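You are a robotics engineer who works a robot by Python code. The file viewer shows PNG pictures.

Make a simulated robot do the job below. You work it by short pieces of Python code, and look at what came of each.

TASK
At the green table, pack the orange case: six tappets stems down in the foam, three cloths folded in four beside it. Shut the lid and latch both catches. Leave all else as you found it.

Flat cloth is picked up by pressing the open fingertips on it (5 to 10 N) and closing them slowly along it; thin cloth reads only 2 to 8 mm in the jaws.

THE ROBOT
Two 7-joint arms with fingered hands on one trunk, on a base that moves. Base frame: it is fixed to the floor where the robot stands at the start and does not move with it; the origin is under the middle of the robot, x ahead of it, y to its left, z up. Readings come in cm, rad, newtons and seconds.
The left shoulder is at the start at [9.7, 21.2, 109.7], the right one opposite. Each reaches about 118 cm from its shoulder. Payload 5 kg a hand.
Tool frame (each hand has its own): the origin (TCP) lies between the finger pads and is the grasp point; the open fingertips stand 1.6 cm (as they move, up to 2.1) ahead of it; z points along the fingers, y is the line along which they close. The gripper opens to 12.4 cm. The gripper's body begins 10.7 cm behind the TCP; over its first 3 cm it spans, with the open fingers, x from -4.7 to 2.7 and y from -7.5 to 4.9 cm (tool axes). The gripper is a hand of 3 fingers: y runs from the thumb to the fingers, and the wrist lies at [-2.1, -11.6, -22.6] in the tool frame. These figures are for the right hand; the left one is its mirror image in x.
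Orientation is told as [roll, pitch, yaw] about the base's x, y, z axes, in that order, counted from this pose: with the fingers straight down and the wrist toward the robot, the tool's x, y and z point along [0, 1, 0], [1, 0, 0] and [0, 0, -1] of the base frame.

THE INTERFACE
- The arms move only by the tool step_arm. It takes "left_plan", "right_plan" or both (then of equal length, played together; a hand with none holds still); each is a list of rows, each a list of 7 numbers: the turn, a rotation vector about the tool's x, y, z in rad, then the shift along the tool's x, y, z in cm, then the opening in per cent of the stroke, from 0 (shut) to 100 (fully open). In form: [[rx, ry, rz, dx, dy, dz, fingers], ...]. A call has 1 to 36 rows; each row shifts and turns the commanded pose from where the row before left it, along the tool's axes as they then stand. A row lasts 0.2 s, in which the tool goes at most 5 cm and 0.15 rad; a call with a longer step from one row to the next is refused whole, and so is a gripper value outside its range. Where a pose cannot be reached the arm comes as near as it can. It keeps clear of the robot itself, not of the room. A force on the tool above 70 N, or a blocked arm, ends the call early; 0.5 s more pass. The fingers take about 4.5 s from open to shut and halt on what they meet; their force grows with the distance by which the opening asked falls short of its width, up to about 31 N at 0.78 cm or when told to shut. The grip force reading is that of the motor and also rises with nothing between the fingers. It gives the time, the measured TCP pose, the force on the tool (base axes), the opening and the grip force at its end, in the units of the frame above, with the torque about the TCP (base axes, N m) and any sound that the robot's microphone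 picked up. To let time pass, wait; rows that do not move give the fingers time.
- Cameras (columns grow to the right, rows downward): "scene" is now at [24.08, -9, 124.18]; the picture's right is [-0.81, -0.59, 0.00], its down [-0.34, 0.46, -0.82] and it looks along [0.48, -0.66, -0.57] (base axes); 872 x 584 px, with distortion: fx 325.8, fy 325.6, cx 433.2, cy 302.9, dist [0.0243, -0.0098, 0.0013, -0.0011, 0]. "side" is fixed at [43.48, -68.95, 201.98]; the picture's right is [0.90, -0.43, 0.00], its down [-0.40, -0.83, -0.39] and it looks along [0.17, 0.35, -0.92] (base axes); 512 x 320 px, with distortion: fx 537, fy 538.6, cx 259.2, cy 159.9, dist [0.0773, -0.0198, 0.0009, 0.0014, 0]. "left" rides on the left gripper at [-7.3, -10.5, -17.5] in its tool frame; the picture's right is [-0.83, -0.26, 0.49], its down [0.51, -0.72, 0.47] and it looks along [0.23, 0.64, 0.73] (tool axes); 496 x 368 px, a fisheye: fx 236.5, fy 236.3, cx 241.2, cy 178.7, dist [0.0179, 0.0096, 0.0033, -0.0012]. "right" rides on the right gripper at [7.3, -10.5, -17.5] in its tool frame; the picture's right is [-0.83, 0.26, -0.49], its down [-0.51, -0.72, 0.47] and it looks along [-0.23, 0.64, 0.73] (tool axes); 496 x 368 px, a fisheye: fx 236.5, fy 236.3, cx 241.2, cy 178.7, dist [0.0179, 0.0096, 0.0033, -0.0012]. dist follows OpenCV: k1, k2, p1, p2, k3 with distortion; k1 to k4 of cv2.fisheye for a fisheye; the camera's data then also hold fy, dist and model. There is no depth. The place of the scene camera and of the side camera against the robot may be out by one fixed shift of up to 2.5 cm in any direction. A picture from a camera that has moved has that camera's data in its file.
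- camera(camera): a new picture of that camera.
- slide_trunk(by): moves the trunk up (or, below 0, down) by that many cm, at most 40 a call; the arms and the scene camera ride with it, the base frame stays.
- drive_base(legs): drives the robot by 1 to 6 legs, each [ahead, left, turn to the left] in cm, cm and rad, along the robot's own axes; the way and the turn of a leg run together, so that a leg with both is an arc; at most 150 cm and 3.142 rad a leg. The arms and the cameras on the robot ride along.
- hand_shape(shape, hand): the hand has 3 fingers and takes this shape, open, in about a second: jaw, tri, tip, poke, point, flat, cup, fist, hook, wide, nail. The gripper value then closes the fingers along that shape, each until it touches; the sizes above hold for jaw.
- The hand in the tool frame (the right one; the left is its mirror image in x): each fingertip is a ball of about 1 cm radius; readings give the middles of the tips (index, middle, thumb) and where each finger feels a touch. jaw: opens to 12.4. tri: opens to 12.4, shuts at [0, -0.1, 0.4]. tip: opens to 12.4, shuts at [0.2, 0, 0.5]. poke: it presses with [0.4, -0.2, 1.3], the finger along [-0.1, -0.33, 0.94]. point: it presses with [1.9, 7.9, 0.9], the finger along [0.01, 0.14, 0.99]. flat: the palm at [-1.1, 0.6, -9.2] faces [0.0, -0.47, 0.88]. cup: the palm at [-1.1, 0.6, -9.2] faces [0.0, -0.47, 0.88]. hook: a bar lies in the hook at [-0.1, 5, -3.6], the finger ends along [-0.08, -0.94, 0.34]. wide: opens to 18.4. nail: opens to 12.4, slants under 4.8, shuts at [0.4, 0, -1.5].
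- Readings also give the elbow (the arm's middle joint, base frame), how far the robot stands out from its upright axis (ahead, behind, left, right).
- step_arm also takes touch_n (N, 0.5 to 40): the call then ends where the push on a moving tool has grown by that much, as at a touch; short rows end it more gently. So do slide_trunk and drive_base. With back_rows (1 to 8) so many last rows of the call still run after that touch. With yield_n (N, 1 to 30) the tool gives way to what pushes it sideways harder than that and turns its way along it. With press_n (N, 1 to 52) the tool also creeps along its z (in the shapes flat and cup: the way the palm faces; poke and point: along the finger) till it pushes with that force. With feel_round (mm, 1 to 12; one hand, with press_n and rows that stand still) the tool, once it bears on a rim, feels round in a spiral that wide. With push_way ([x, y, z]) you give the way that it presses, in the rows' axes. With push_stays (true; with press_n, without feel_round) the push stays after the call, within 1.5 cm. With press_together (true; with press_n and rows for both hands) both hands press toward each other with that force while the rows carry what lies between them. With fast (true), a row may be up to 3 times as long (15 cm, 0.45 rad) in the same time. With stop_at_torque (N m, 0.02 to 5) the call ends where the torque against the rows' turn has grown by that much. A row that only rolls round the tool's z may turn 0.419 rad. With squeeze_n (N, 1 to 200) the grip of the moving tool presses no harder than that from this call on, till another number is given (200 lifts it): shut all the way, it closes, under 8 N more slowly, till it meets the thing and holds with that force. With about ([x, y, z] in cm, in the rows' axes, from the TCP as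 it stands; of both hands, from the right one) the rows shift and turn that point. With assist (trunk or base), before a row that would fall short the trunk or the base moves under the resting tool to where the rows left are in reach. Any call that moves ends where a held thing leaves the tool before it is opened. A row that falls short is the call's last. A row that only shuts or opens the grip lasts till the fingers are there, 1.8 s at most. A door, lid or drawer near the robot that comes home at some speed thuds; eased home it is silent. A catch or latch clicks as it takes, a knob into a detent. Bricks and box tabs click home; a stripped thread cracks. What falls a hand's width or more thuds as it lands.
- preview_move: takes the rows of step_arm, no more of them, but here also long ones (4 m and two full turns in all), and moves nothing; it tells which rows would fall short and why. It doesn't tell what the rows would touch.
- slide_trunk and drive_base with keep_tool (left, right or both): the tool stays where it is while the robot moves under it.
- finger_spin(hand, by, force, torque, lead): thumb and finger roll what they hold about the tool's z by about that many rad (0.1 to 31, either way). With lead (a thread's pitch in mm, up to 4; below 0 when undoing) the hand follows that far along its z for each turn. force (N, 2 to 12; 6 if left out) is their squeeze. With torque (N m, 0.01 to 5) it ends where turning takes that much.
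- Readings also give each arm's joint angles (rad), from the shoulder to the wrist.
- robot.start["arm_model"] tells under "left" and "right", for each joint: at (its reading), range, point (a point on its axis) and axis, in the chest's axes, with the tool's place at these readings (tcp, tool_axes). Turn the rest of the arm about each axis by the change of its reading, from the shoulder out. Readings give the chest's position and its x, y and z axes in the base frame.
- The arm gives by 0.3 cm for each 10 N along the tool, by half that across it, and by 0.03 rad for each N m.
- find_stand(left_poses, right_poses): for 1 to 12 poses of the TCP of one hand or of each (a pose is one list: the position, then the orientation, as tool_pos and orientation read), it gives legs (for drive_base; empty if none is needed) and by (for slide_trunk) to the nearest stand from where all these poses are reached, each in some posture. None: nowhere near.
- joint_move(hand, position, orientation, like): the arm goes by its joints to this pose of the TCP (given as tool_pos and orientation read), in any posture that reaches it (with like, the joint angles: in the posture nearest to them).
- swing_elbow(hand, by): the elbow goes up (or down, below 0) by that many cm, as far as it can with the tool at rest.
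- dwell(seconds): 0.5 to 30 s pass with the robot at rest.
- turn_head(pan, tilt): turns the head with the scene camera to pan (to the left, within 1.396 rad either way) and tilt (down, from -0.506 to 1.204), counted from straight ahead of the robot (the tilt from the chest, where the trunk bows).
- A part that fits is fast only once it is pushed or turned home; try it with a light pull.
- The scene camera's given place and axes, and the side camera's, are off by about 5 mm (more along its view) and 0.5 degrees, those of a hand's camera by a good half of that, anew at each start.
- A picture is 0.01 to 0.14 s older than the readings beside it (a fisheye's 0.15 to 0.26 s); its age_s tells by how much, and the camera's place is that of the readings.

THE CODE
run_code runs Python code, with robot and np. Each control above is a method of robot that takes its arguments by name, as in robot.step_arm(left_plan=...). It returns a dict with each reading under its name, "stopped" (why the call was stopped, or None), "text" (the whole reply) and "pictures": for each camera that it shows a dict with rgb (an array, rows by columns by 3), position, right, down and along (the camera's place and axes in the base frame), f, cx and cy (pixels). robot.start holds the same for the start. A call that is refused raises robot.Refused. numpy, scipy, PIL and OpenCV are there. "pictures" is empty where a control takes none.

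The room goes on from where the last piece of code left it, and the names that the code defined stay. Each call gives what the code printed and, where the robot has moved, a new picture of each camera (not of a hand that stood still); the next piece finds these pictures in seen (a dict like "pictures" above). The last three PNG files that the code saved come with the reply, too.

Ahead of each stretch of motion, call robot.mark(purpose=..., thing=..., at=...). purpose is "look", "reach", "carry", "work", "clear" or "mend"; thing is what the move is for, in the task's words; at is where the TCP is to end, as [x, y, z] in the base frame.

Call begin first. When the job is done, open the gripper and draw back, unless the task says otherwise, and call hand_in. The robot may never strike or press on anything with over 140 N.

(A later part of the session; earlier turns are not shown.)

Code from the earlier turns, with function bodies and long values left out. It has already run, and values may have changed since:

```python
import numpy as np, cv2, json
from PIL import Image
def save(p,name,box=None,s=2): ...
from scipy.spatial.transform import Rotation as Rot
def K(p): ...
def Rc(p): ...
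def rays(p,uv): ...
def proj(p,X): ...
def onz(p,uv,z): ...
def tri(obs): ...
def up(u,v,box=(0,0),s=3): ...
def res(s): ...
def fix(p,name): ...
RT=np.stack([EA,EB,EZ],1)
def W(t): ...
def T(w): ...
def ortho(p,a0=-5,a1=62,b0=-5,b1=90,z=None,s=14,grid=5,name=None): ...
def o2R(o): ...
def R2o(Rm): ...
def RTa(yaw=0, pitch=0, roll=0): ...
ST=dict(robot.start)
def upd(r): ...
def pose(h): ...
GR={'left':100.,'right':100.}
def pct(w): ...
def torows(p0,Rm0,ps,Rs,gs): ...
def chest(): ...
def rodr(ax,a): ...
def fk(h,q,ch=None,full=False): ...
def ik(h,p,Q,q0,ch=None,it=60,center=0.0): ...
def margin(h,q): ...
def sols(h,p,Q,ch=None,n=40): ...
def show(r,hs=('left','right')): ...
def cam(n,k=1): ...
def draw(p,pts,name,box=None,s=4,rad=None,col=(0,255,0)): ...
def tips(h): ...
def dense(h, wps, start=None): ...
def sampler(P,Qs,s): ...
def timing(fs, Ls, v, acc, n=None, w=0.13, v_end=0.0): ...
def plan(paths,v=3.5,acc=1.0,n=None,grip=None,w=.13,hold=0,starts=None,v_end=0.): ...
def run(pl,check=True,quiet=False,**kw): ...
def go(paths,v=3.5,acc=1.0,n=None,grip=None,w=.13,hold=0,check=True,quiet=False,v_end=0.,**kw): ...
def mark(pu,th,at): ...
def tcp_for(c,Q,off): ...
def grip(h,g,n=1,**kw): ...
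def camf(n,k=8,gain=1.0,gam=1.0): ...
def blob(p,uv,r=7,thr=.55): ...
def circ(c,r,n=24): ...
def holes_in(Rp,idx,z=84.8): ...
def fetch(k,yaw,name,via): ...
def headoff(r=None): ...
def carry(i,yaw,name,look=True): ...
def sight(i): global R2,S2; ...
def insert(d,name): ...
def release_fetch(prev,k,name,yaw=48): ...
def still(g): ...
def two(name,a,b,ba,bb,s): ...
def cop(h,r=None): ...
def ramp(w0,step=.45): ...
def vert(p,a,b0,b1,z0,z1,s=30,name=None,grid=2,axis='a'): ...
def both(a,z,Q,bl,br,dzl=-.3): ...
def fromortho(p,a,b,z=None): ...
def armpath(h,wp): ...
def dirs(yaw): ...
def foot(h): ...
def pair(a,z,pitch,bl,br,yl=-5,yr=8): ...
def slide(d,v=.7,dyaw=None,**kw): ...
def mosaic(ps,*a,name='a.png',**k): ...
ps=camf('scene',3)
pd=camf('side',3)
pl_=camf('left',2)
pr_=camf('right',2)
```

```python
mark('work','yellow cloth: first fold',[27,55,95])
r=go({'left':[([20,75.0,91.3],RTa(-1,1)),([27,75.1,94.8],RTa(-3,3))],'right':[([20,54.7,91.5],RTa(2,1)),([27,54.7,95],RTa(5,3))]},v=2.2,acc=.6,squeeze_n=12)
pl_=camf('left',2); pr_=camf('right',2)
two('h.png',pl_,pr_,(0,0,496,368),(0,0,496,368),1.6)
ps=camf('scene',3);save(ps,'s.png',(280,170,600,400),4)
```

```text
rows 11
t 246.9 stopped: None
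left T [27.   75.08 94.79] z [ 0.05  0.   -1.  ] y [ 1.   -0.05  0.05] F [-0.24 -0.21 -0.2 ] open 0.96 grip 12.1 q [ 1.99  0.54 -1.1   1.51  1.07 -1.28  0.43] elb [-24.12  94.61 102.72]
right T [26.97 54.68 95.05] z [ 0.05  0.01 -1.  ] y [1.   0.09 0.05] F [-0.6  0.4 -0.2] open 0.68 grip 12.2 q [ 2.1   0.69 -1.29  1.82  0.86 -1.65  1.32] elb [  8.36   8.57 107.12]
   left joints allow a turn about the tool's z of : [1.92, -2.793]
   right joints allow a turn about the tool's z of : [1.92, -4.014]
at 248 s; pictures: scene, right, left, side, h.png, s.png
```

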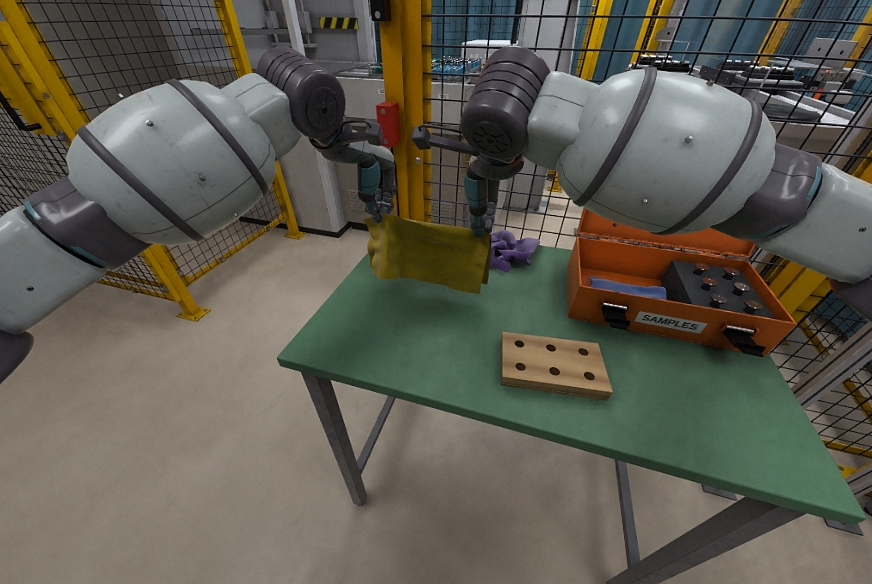

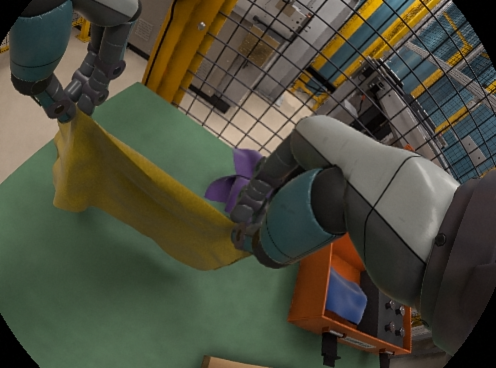

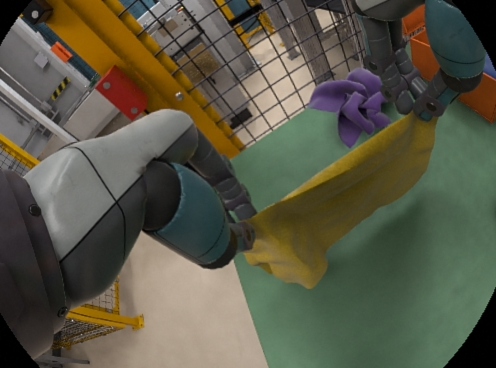

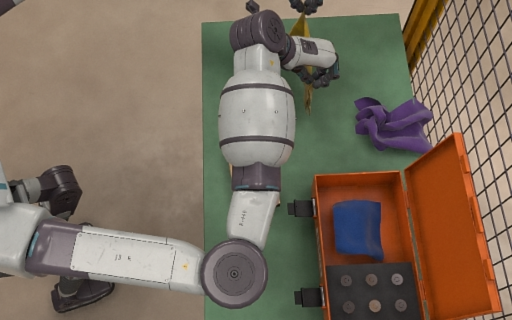

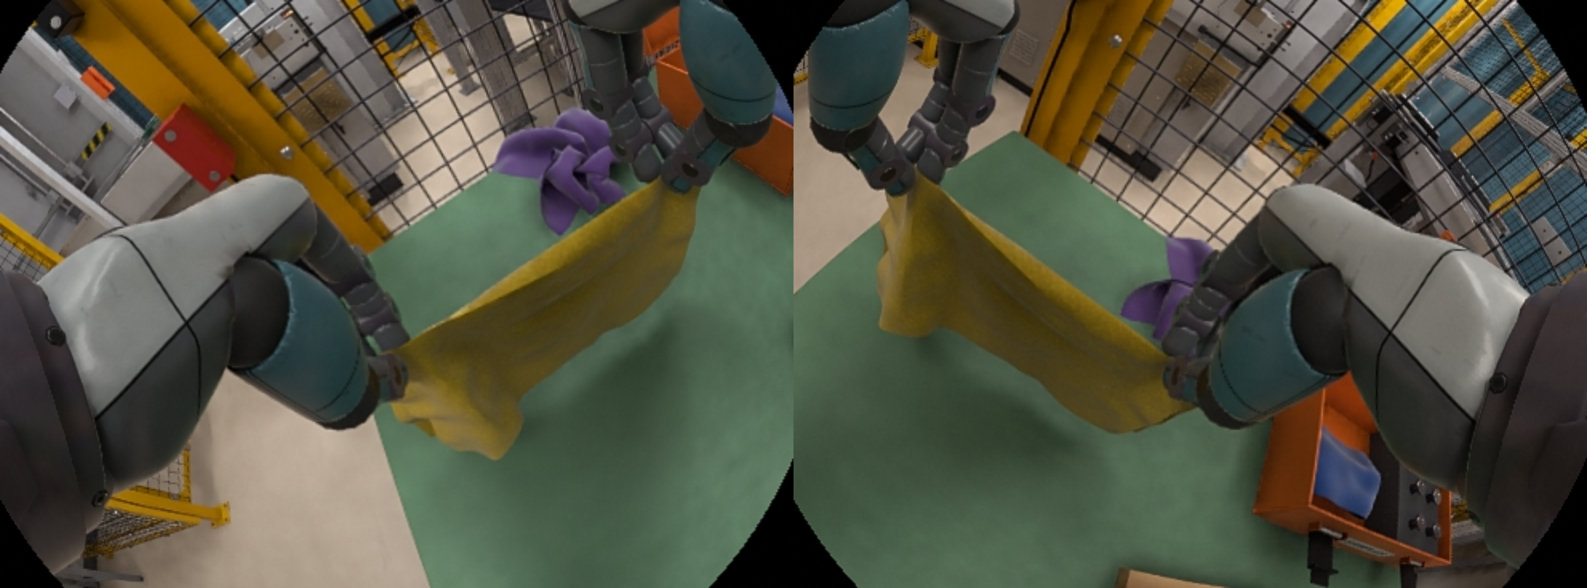

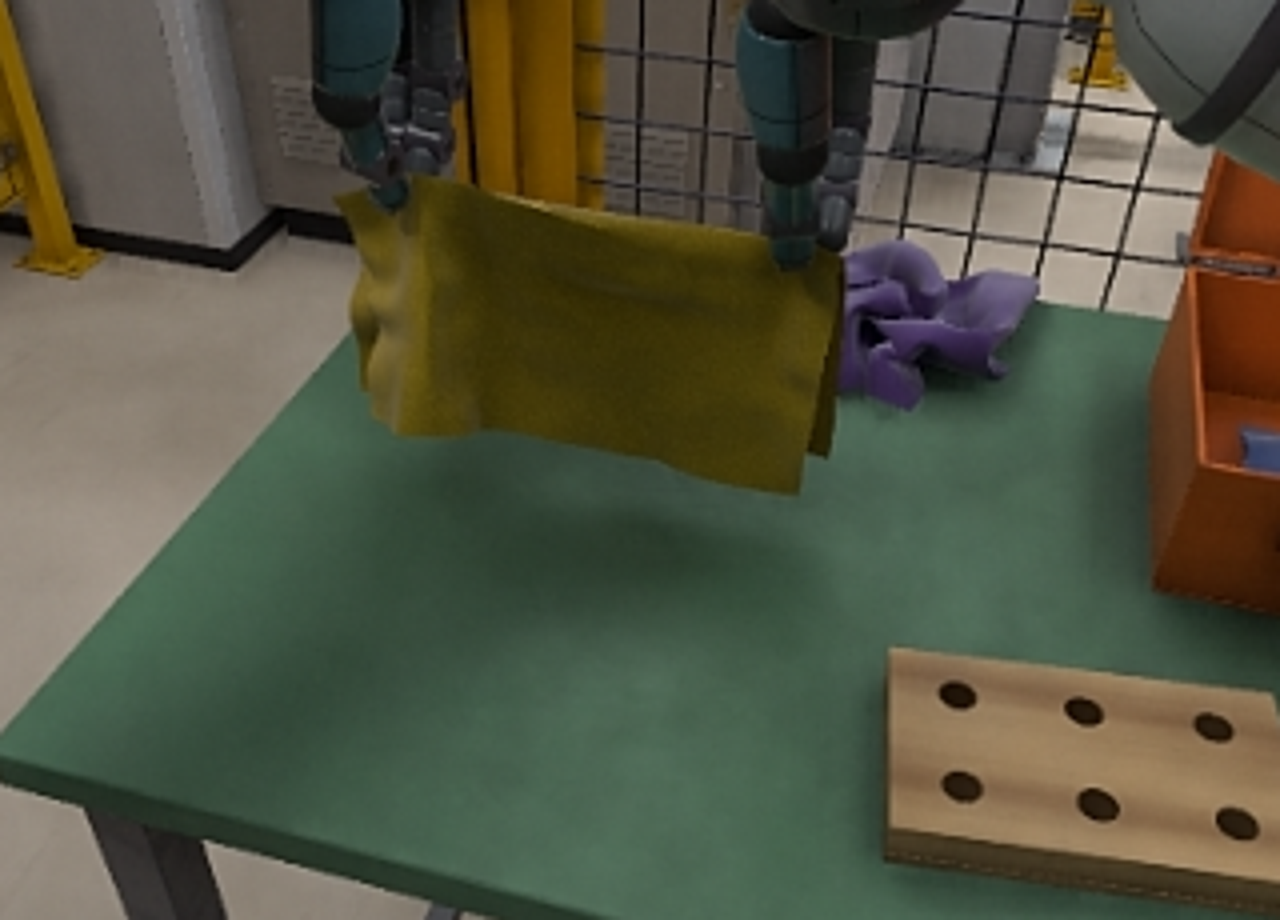

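```python
ps=camf('scene',6,1.3,.8)
vert(ps,26.5,45,85,76,100,24,'v.png')
pd=camf('side',6,1.2,.9);save(pd,'d.png',(250,0,370,130),7)
```

```text
at 248 s; pictures: v.png, d.png
```

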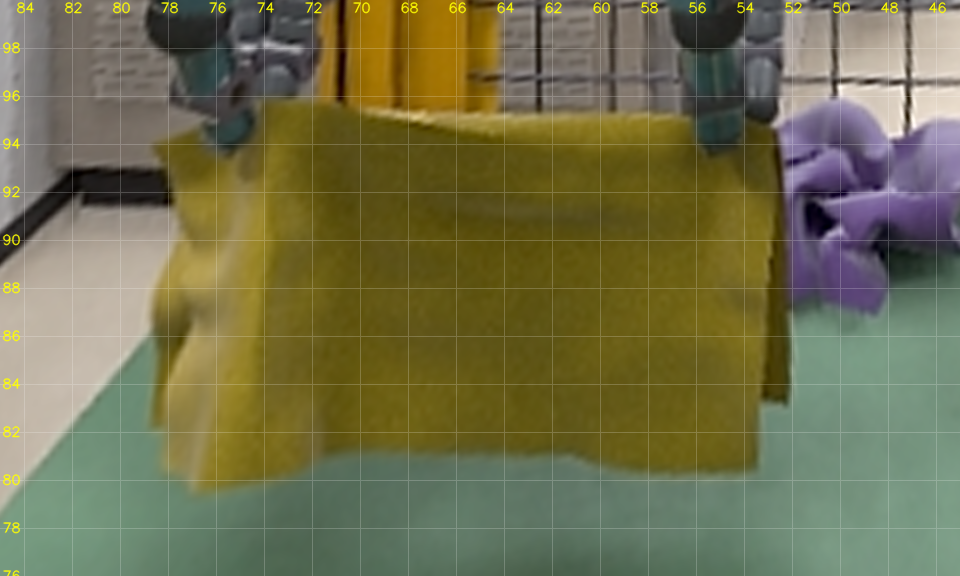

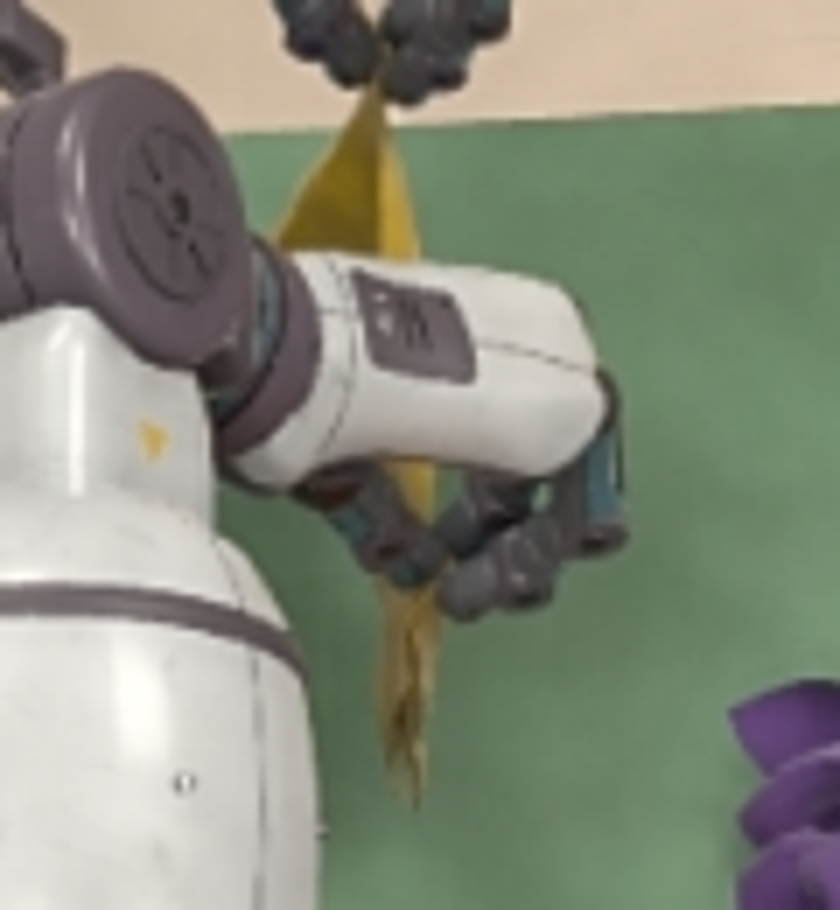

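```python
wps=[(26,93,5),(22,89.8,10),(17.5,85.8,18),(13.5,82.9,24),(10.5,81.6,26)]
Lp=[pair(a,z,p,75.1,54.7,-4-i*1,6+i*2.5)[0] for i,(a,z,p) in enumerate(wps)]
Rp=[pair(a,z,p,75.1,54.7,-4-i*1,6+i*2.5)[1] for i,(a,z,p) in enumerate(wps)]
armpath('left',Lp);armpath('right',Rp)
print([ (j['range']) for j in robot.start['arm_model']['right']['joints']] if 'joints' in robot.start['arm_model']['right'] else robot.start['arm_model']['right'])
pl=plan({'left':Lp,'right':Rp},v=1.8,acc=.5)
print(len(pl['left_plan']));print(robot.preview_move(**pl)['text'])
```

```text
[26.  75.1 92.8] [ 1.94  0.58 -1.1   1.57  1.04 -1.22  0.44] 0.0 elb [-25.85  95.6  101.03] wrist [ 12.68  78.17 114.26]
[22.  75.1 89.6] [ 1.85  0.69 -1.09  1.74  0.96 -1.12  0.51] 0.0 elb [-30.99  98.31  98.12] wrist [  6.92  78.56 109.8 ]
[17.5 75.1 85.6] [ 1.7   0.82 -1.08  1.92  0.8  -0.95  0.6 ] 0.001 elb [-37.92 100.61  94.73] wrist [ -0.18  79.1  103.46]
[13.5 75.1 82.7] [ 1.57  0.91 -1.05  2.04  0.65 -0.81  0.68] 0.0 elb [-43.8  101.72  92.68] wrist [-5.85 79.63 98.59]
[10.5 75.1 81.4] [ 1.5   0.98 -1.04  2.1   0.59 -0.75  0.72] 0.0 elb [-47.36 102.33  92.37] wrist [-9.3  80.04 96.59]
[26.  54.7 93. ] [ 2.07  0.7  -1.32  1.87  0.81 -1.63  1.34] 0.0 elb [  8.16   7.92 105.99] wrist [ 12.79  51.16 114.46]
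[22.  54.7 89.8] [ 2.02  0.73 -1.36  2.02  0.68 -1.62  1.43] 0.0 elb [  7.58   6.41 104.15] wrist [  7.15  50.32 110.  ]
[17.5 54.7 85.8] [ 1.96  0.75 -1.45  2.17  0.44 -1.64  1.54] 0.001 elb [  6.89   5.41 101.53] wrist [  0.24  49.16 103.68]
[13.5 54.7 82.9] [ 1.9   0.75 -1.54  2.27  0.24 -1.67  1.61] 0.0 elb [ 6.35  5.24 99.22] wrist [-5.22 48.01 98.79]
[10.5 54.7 81.6] [ 1.88  0.75 -1.58  2.33  0.15 -1.69  1.63] 0.0 elb [ 6.05  5.2  98.05] wrist [-8.43 47.05 96.79]
{'at': [1.10706, 2.43369, -0.82065, 2.019, -0.63966, 0.56235, 2.72114], 'range': [[-1.15192, 2.96706], [-0.40143, 2.56563], [-2.56563, 2.56563], [0.03491, 2.51327], [-2.86234, 2.86234], [-2.00713, 2.00713], [-3.00197, 3.00197]], 'point': [[2.0, -12.8, 0.0], [2.0, -21.17, 0.0], [-7.75, -30.51, 4.88], [-27.89, -54.28, 17.68], [-15.49, -60.34, 22.37], [13.12, -66.92, 28.69], [18.37, -66.9, 27.05]], 'axis': [[0.0, -1.0, 0.0], [-0.4473, 0.0, -0.8944], [-0.6795, -0.6502, 0.3399], [-0.0692, 0.5179, 0.8526], [0.9527, -0.2192, 0.2104], [0.1211, 0.9091, 0.3985], [0.9546, 0.0034, -0.298]], 'slides': [False, False, False, False, False, False, False], 'tcp': [35.68, -64.66, 17.14], 'tool_axes': [[-0.0006, 1.0, 0.0097], [0.8125, -0.0052, 0.583], [0.583, 0.0082, -0.8124]]}
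16
every row is in reach
left fingertips at the last pose, as now bent (base frame): [[76.8, 10.4, 81.5], [77.9, 12.4, 81.6], [75.7, 11.9, 81.0]]
right fingertips at the last pose, as now bent (base frame): [[69.8, -6.6, 81.7], [69.1, -8.8, 81.7], [68.0, -7.1, 81.2]]
at 248 s; pictures: scene, side
```

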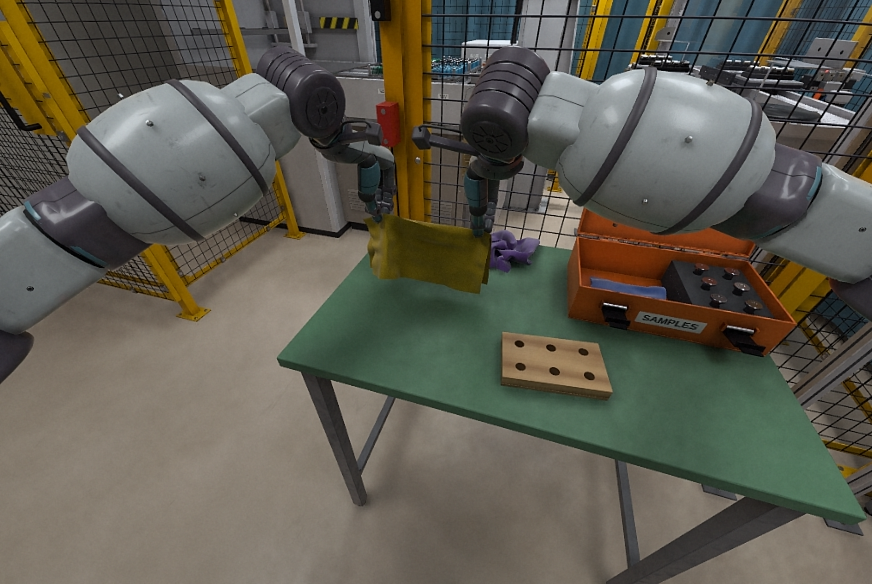

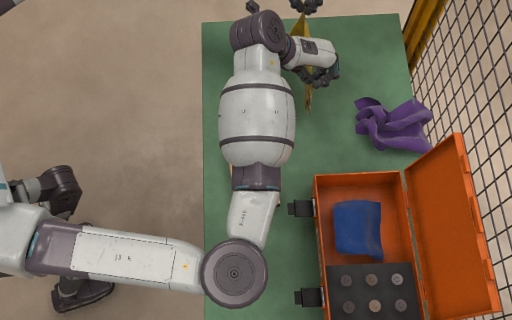

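```python
mark('work','yellow cloth: first fold',[10.5,54.7,81.6])
r=run(pl,squeeze_n=12)
pl_=camf('left',2); pr_=camf('right',2)
two('h.png',pl_,pr_,(0,0,496,368),(0,0,496,368),1.6)
pd=camf('side',4);ortho(pd,0,40,44,86,z=79,s=20,name='o.png');
```

```text
rows 16
t 251.7 stopped: None
left T [10.48 75.11 81.45] z [ 0.43 -0.06 -0.9 ] y [ 0.89 -0.12  0.44] F [-0.16 -0.39 -0.5 ] open 0.68 grip 11.9 q [ 1.49  0.97 -1.03  2.1   0.59 -0.75  0.71] elb [-47.33 102.26  92.09]
right T [10.53 54.64 81.55] z [ 0.42  0.12 -0.9 ] y [0.86 0.25 0.44] F [-0.19  0.46 -0.3 ] open 0.68 grip 11.8 q [ 1.86  0.75 -1.56  2.33  0.15 -1.69  1.62] elb [ 5.87  5.15 97.5 ]
   left joints allow a turn about the tool's z of : [3.665, -1.571]
   right joints allow a turn about the tool's z of : [0.349, -5.236]
at 252 s; pictures: scene, right, left, side, h.png, o.png
```

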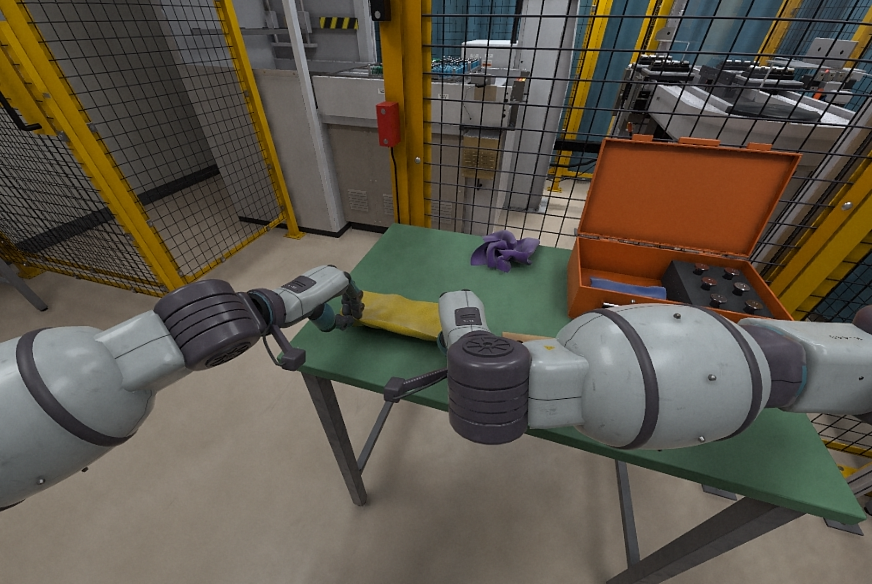

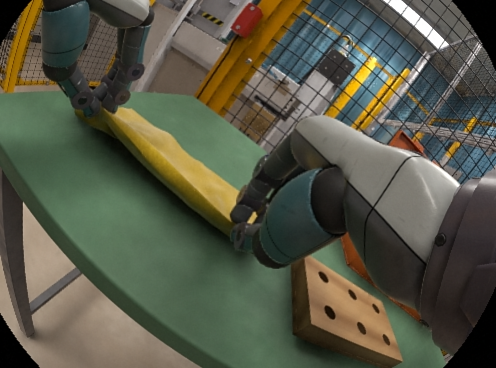

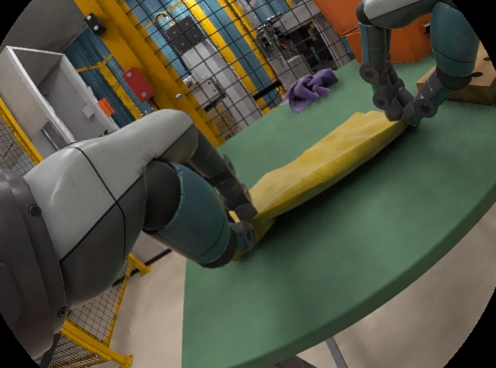

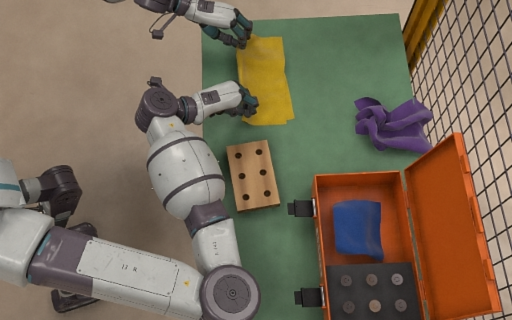

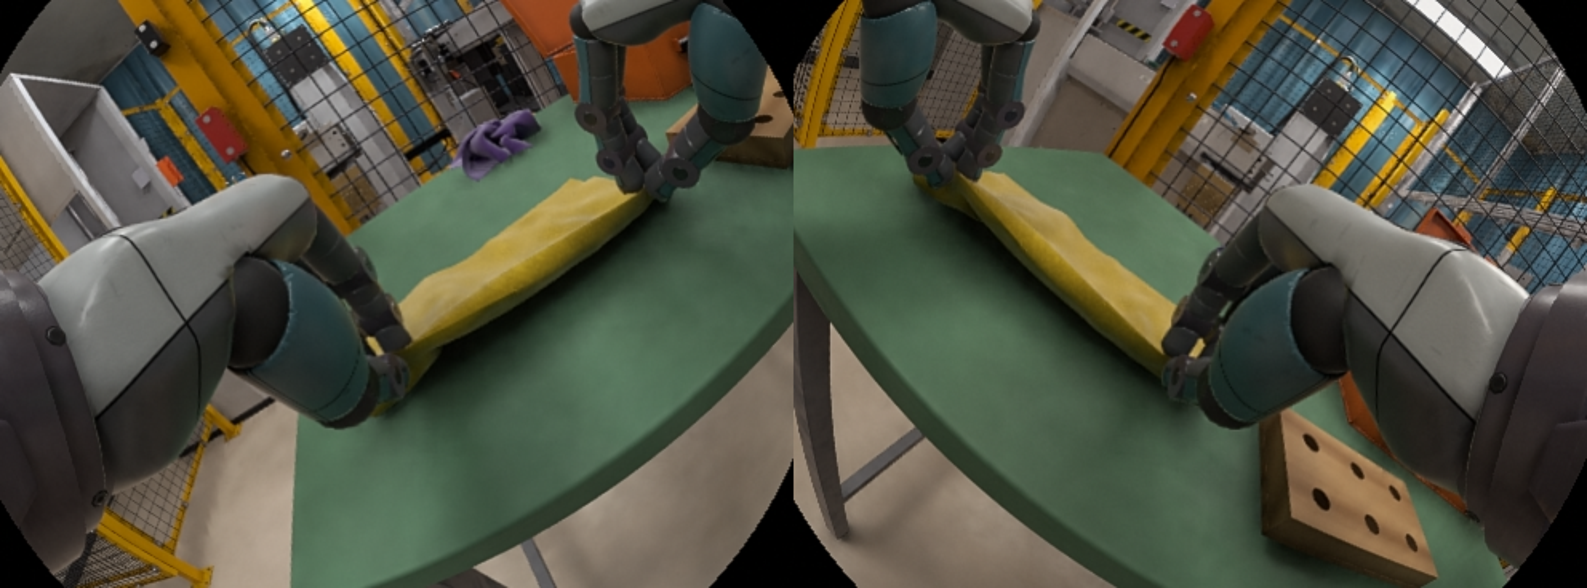

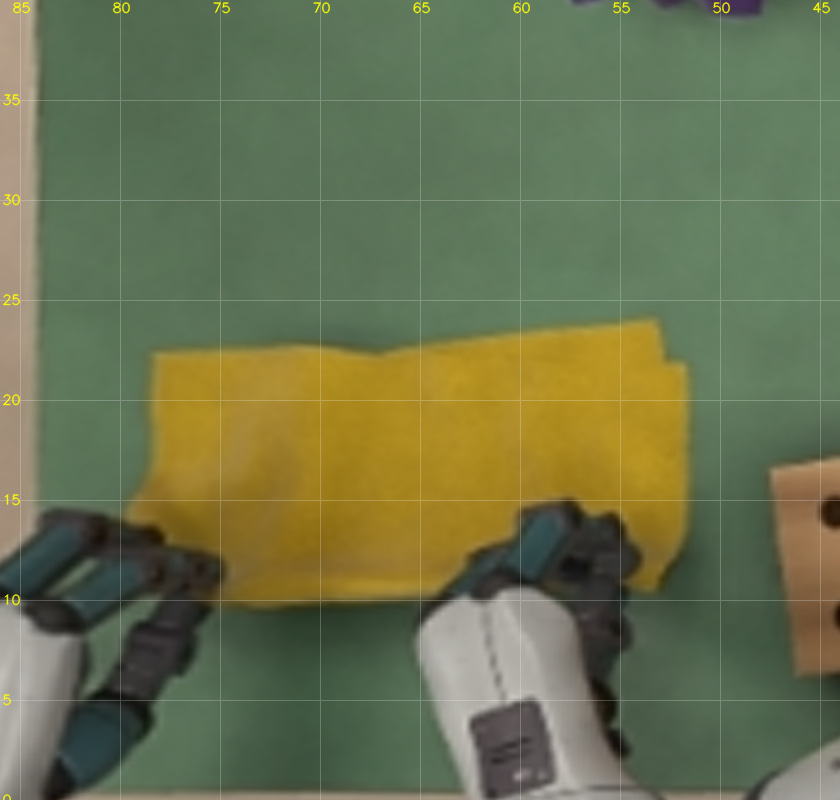

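```python
pd=camf('side',10,1.3,.8);ps=camf('scene',10,1.4,.8)
A=ortho(pd,24,50,10,38,z=80.5,s=26,grid=2)
Image.fromarray(A).save('o.png')
save(ps,'s.png',(570,250,700,320),9)
print(pd['position'],T(pd['position']),T(ps['position']))
```

```text
[ 44.9  -67.15 202.48] [ 11.85  -9.74 202.48] [-28.44  47.02 123.71]
at 252 s; pictures: o.png, s.png
```

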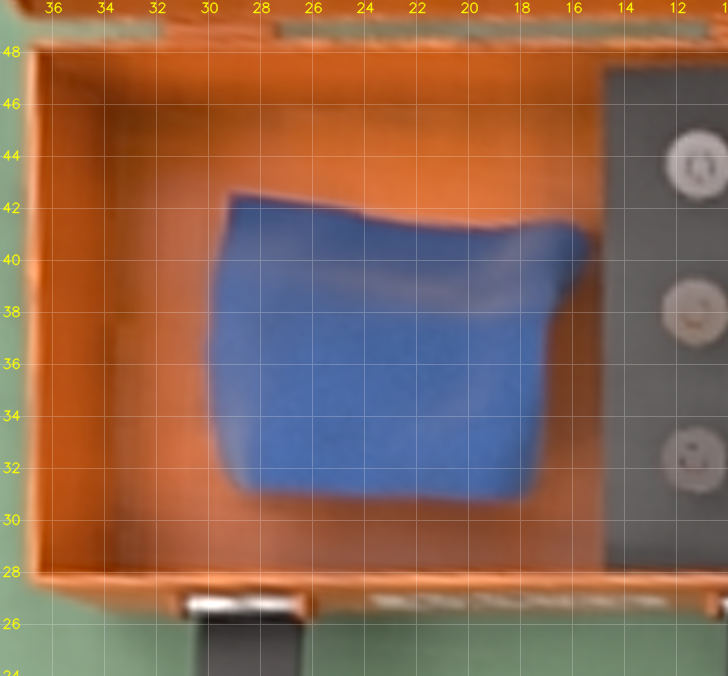

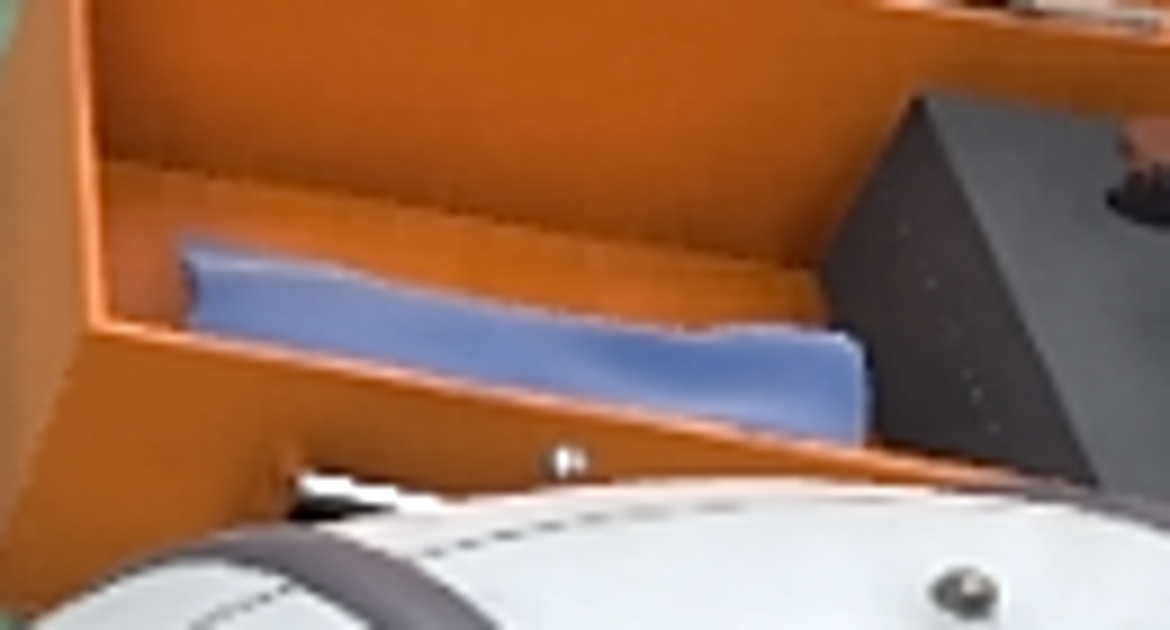

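```python
def sideuv(a,b,z): return proj(pd,W([a,b,z]))[0]
X,e=tri([(pd,sideuv(42.55,29.15,80.5)),(ps,up(180,243,(570,250),9))]);print(T(X),e)
X,e=tri([(pd,sideuv(41.3,16.0,80.5)),(ps,up(850,335,(570,250),9))]);print(T(X),e)
```

```text
[43.09 29.84 78.35] [array([ 0., -0.]), array([0., 0.])]
[41.07 15.66 80.31] [array([-1. ,  1.7]), array([-1.8, -1.4])]
at 252 s; pictures: none, as the robot has not moved
```

```python
mark('clear','yellow cloth',[10.5,54.7,81.6])
r=robot.step_arm(left_plan=[still(pct(2.6))],right_plan=[still(pct(2.6))]);upd(r);GR['left']=GR['right']=pct(2.6);print(r['stopped'])
Rp=[([10.3,54.8,85],RTa(20,23)),([13,59,88.5],RTa(55,11)),([16.4,65.2,84.5],RTa(90,.7))]
Lp=[([10.3,75.5,85],RTa(-8,23)),([11,82,90],RTa(-8,12)),([13,87,93],RTa(-8,4))]
mark('reach','yellow cloth: second fold',[16.4,65.2,84.5])
r=go({'left':Lp,'right':Rp},v=3,acc=.8,grip={'right':lambda u:pct(2.6+3.9*min(1,max(0,(u-.15)/.5))),'left':pct(2.6)})
pd=camf('side',4);ortho(pd,0,40,44,86,z=79,s=20,name='o.png')
pl_=camf('left',2); pr_=camf('right',2)
A=ortho(pl_,2,32,46,84,z=79,s=20);B=ortho(pr_,2,32,46,84,z=79,s=20);Image.fromarray(np.hstack([A,B])).save('h.png')
```

```text
None
rows 15
t 256.1 stopped: None
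left T [13.07 86.94 93.04] z [ 0.07 -0.01 -1.  ] y [ 0.99 -0.14  0.07] F [-0.35  0.07 -0.1 ] open 2.44 grip 0.0 q [ 1.89  0.92 -1.05  1.76  1.27 -1.18  0.24] elb [-40.21 103.37 101.99]
right T [16.32 65.24 84.55] z [-0.    0.01 -1.  ] y [-0.    1.    0.01] F [-0.39  0.16 -0.1 ] open 6.28 grip 0.0 q [ 2.11  0.66 -1.51  1.69  1.61 -0.94 -0.18] elb [  8.75  10.24 106.5 ]
   left joints allow a turn about the tool's z of : [2.967, -2.793]
   right joints allow a turn about the tool's z of : [3.316, -2.793]
at 256 s; pictures: scene, right, left, side, o.png, h.png
```

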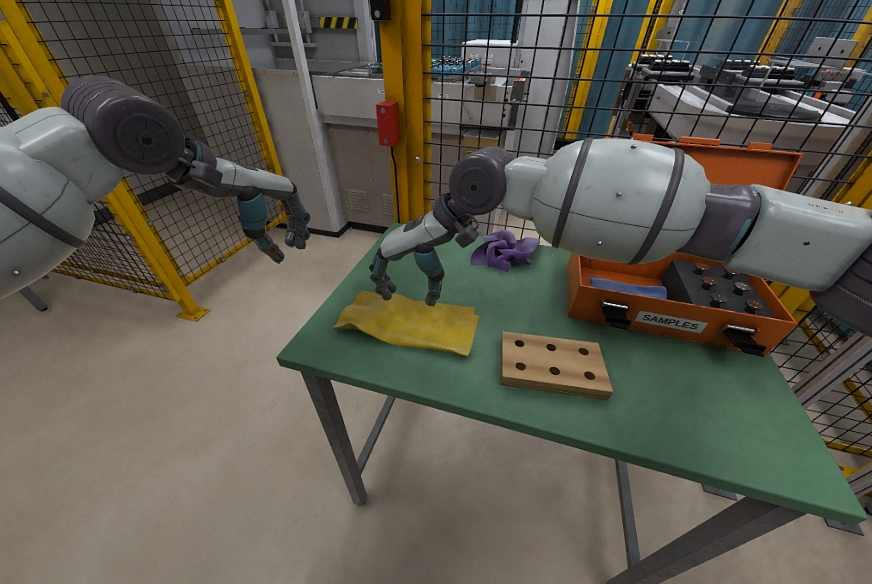

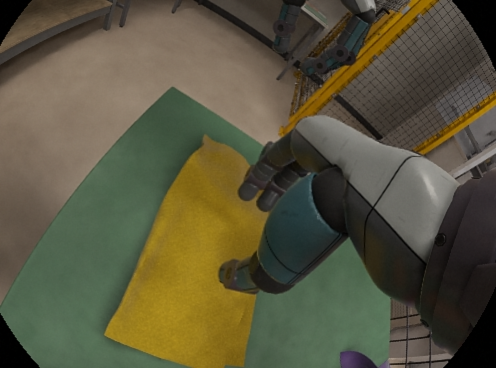

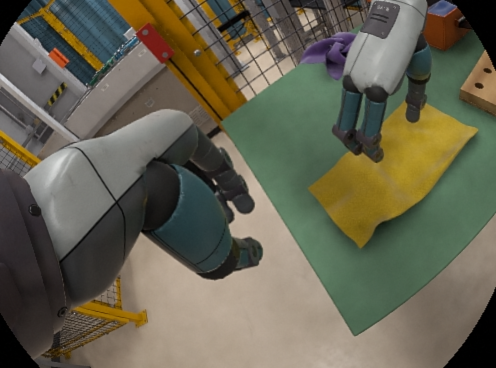

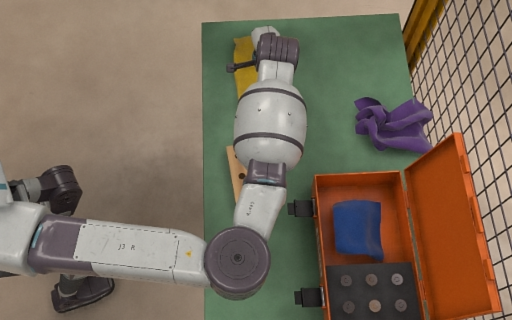

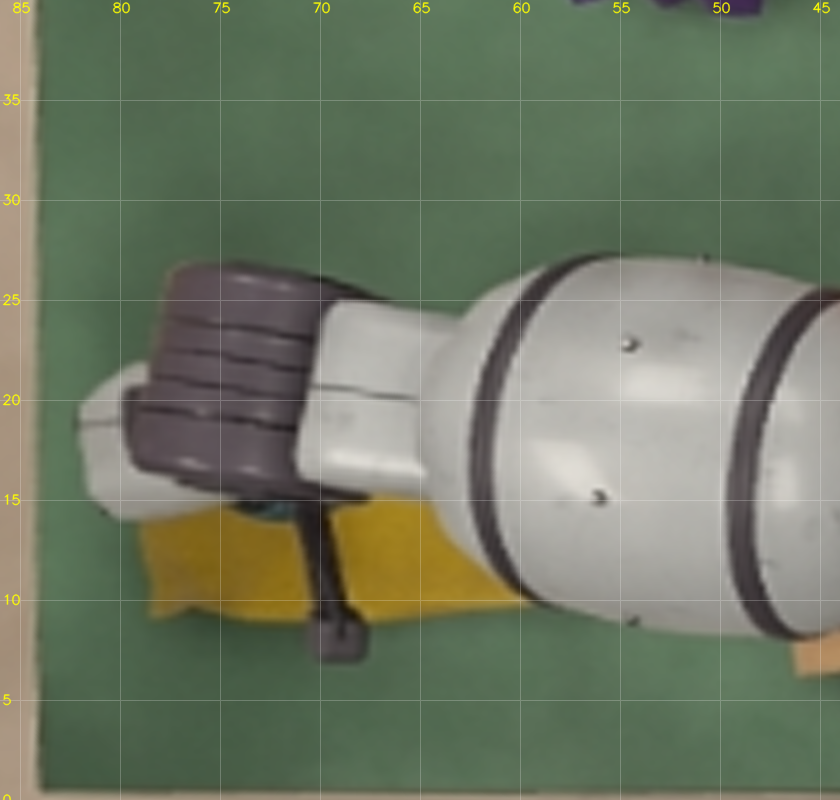

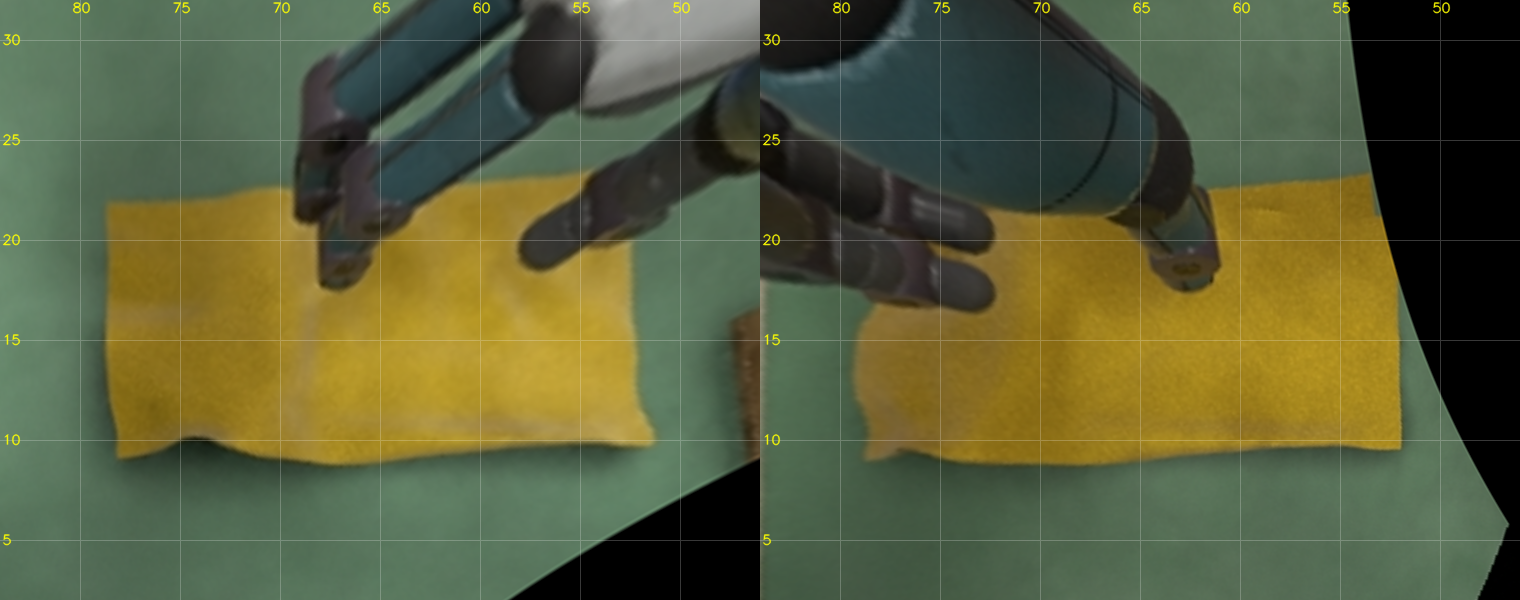

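```python
mark('reach','yellow cloth: second fold',[15.6,65.4,79.8])
r=go({'right':[([15.6,65.4,82.5],RTa(90,.7)),([15.6,65.4,80.7],RTa(90,.7))]},v=1.5,acc=.5,grip={'right':pct(6.5)},touch_n=6)
r=robot.step_arm(right_plan=[still(pct(6.5))]*4,press_n=9);show(r,['right']);print(cop('right'))
```

```text
rows 6
t 258.4 stopped: None
right T [15.64 65.38 80.68] z [-0.    0.01 -1.  ] y [-0.    1.    0.01] F [-0.34  0.29 -0.3 ] open 6.28 grip 0.1 q [ 2.07  0.65 -1.54  1.7   1.57 -0.89 -0.17] elb [  8.61  10.29 104.79]
   right joints allow a turn about the tool's z of : [2.967, -2.793]
t 259.4 stopped: None
right T [15.6  65.42 79.75] z [ 0.    0.01 -1.  ] y [-0.    1.    0.01] F [0.02 0.22 8.2 ] open 6.31 grip 0.1 q [ 2.05  0.65 -1.54  1.7   1.56 -0.88 -0.17] elb [  8.45  10.33 104.3 ]
   left_mean force : [-0.17, -0.03, -0.22]
   right_mean force : [-0.01, 0.49, 1.68]
   right joints allow a turn about the tool's z of : [2.967, -2.793]
(array([-1.22, -2.99]), array([-0.03,  0.31, -8.2 ]))
at 259 s; pictures: scene, right, side
```

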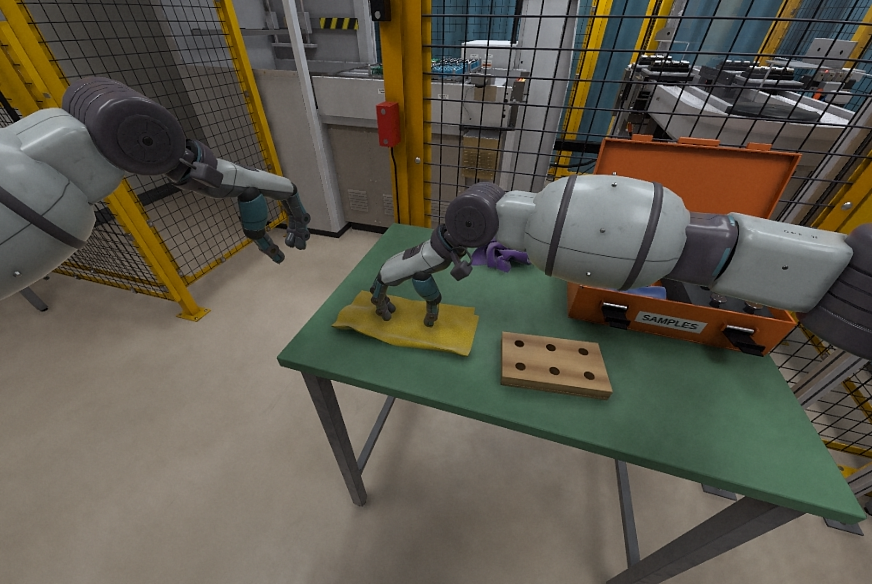

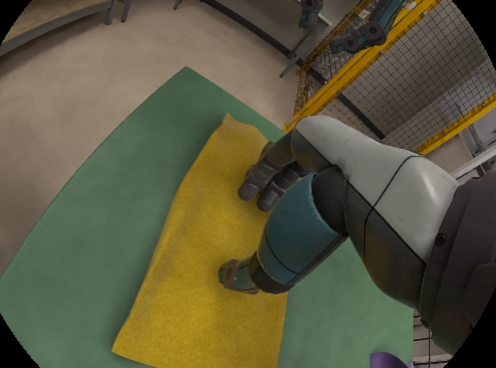

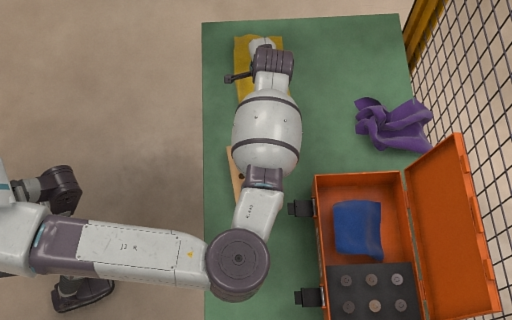

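```python
print(r['text'])
print(T(tips('right')))
```

```text
t: 259.4
left_tool_pos: [83.11, 21.67, 93.04]
left_orientation: [-0.003, -0.07, -0.538]
left_ft_force: [-0.2, 0.0, -0.2]
left_mean force: [-0.17, -0.03, -0.22]
left_torque: [-0.01, -0.04, 0.0]
left_opening: 2.44
left_grasp_force: 0.1
left_shape: jaw
left_fingertips: [[-0.94, 2.17, 0.53], [1.49, 2.31, 0.5], [0.07, -2.36, 0.36]]
left_joint angles: [1.888, 0.918, -1.051, 1.759, 1.272, -1.176, 0.244]
left_elbow: [40.3, 57.29, 101.99]
right_tool_pos: [77.24, 0.8, 79.75]
right_orientation: [-0.002, -0.01, 1.178]
right_ft_force: [0.1, 0.2, 8.2]
right_mean force: [-0.01, 0.49, 1.68]
right_torque: [-0.26, 0.0, -0.07]
right_opening: 6.31
right_grasp_force: 0.1
right_shape: jaw
right_fingertips: [[0.84, 4.11, 0.46], [-1.54, 4.24, 0.47], [-0.02, -4.51, 0.26]]
right_joint angles: [2.054, 0.651, -1.539, 1.698, 1.557, -0.883, -0.169]
right_elbow: [49.47, -47.31, 104.3]
right joints allow a turn about the tool's z of: [2.967, -2.793]
trunk travel left (down, up): [-28.6, 27.7]
robot x, y, heading: [0.17, -0.06, 0.001]
stands out: [90.0, 30.0, 67.0, 55.0]
chest position: [7.98, 0.01, 110.87]
chest axes: [[0.8133, 0.0001, -0.5819], [-0.0002, 1.0, 0.0], [0.5819, 0.0001, 0.8133]]
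head pan, tilt: [-0.101, 0.702]
[[14.75 69.53 79.33]
 [17.13 69.66 79.33]
 [15.63 60.91 79.44]]
at 259 s; pictures: none, as the robot has not moved
```

```python
mark('work','yellow cloth: second fold',[15.6,65.4,79.7])
p,Q=pose('right');d=Rot.from_matrix(Q.T@RTa(90,-.5)).as_rotvec();print(d)
r=robot.step_arm(right_plan=[[d[0],0,0,0,0,0,pct(6.5)]]+[still(pct(6.5))]*2,press_n=9.5);show(r,['right']);print(cop('right'))
```

```text
[0.02 0.   0.  ]
t 260.8 stopped: None
right T [15.59 65.45 79.78] z [ 0.  0. -1.] y [-0.  1.  0.] F [ 0.51 -0.44 10.  ] open 6.53 grip 0.0 q [ 2.06  0.65 -1.54  1.69  1.56 -0.9  -0.17] elb [  8.59  10.62 104.41]
   left_mean force : [0.08, 0.13, -0.12]
   right_mean force : [-0.13, -0.52, 10.51]
   right_touch : [[1.28, 4.53, 1.57], None, None]
   right joints allow a turn about the tool's z of : [2.967, -2.793]
(array([-0.82,  0.76]), array([ -0.53,  -0.44, -10.  ]))
at 261 s; pictures: scene, side
```

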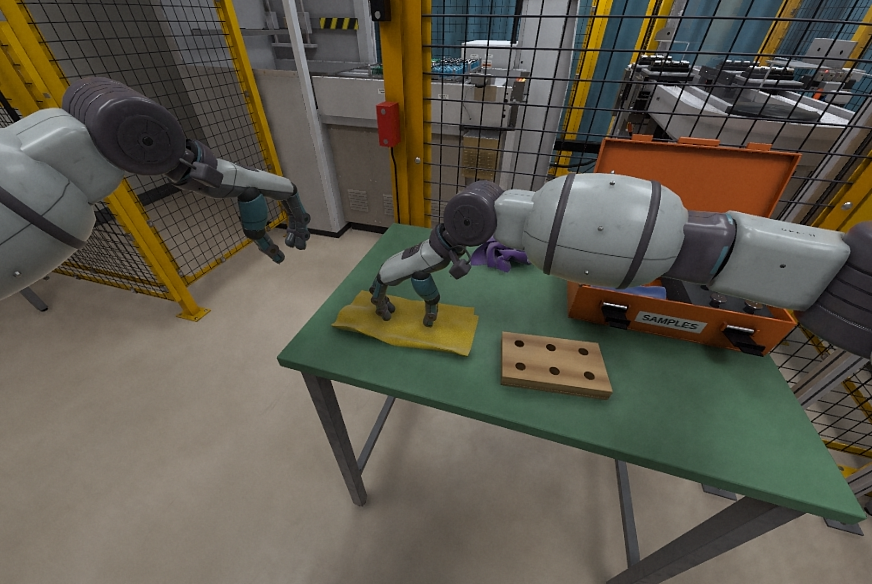

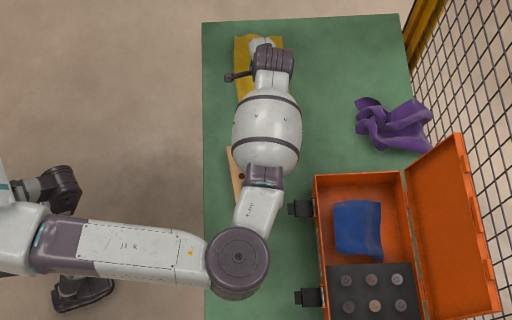

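```python
r=robot.step_arm(right_plan=[still(pct(w)) for w in ramp(6.5)],press_n=9.5,squeeze_n=12);GR['right']=0;show(r,['right'])
pl_=camf('left',3); pr_=camf('right',3);ps=camf('scene',4,1.2,.9)
A=ortho(pl_,2,32,46,84,z=79,s=20);B=ortho(pr_,2,32,46,84,z=79,s=20);Image.fromarray(np.hstack([A,B])).save('h.png')
save(ps,'s.png',(320,260,500,370),6)
```

```text
t 264.1 stopped: None
right T [15.55 65.55 79.62] z [-0.  0. -1.] y [-0.  1.  0.] F [-0.4  3.3 10. ] open 1.5 grip 11.7 q [ 2.05  0.65 -1.54  1.69  1.55 -0.89 -0.17] elb [  8.55  10.6  104.22]
   left_mean force : [0.14, 0.17, -0.09]
   right_mean force : [0.63, 2.72, 8.8]
   right_touch : [[1.34, 1.31, 1.48], None, None]
   right joints allow a turn about the tool's z of : [2.967, -2.793]
at 264 s; pictures: scene, right, side, h.png, s.png
```

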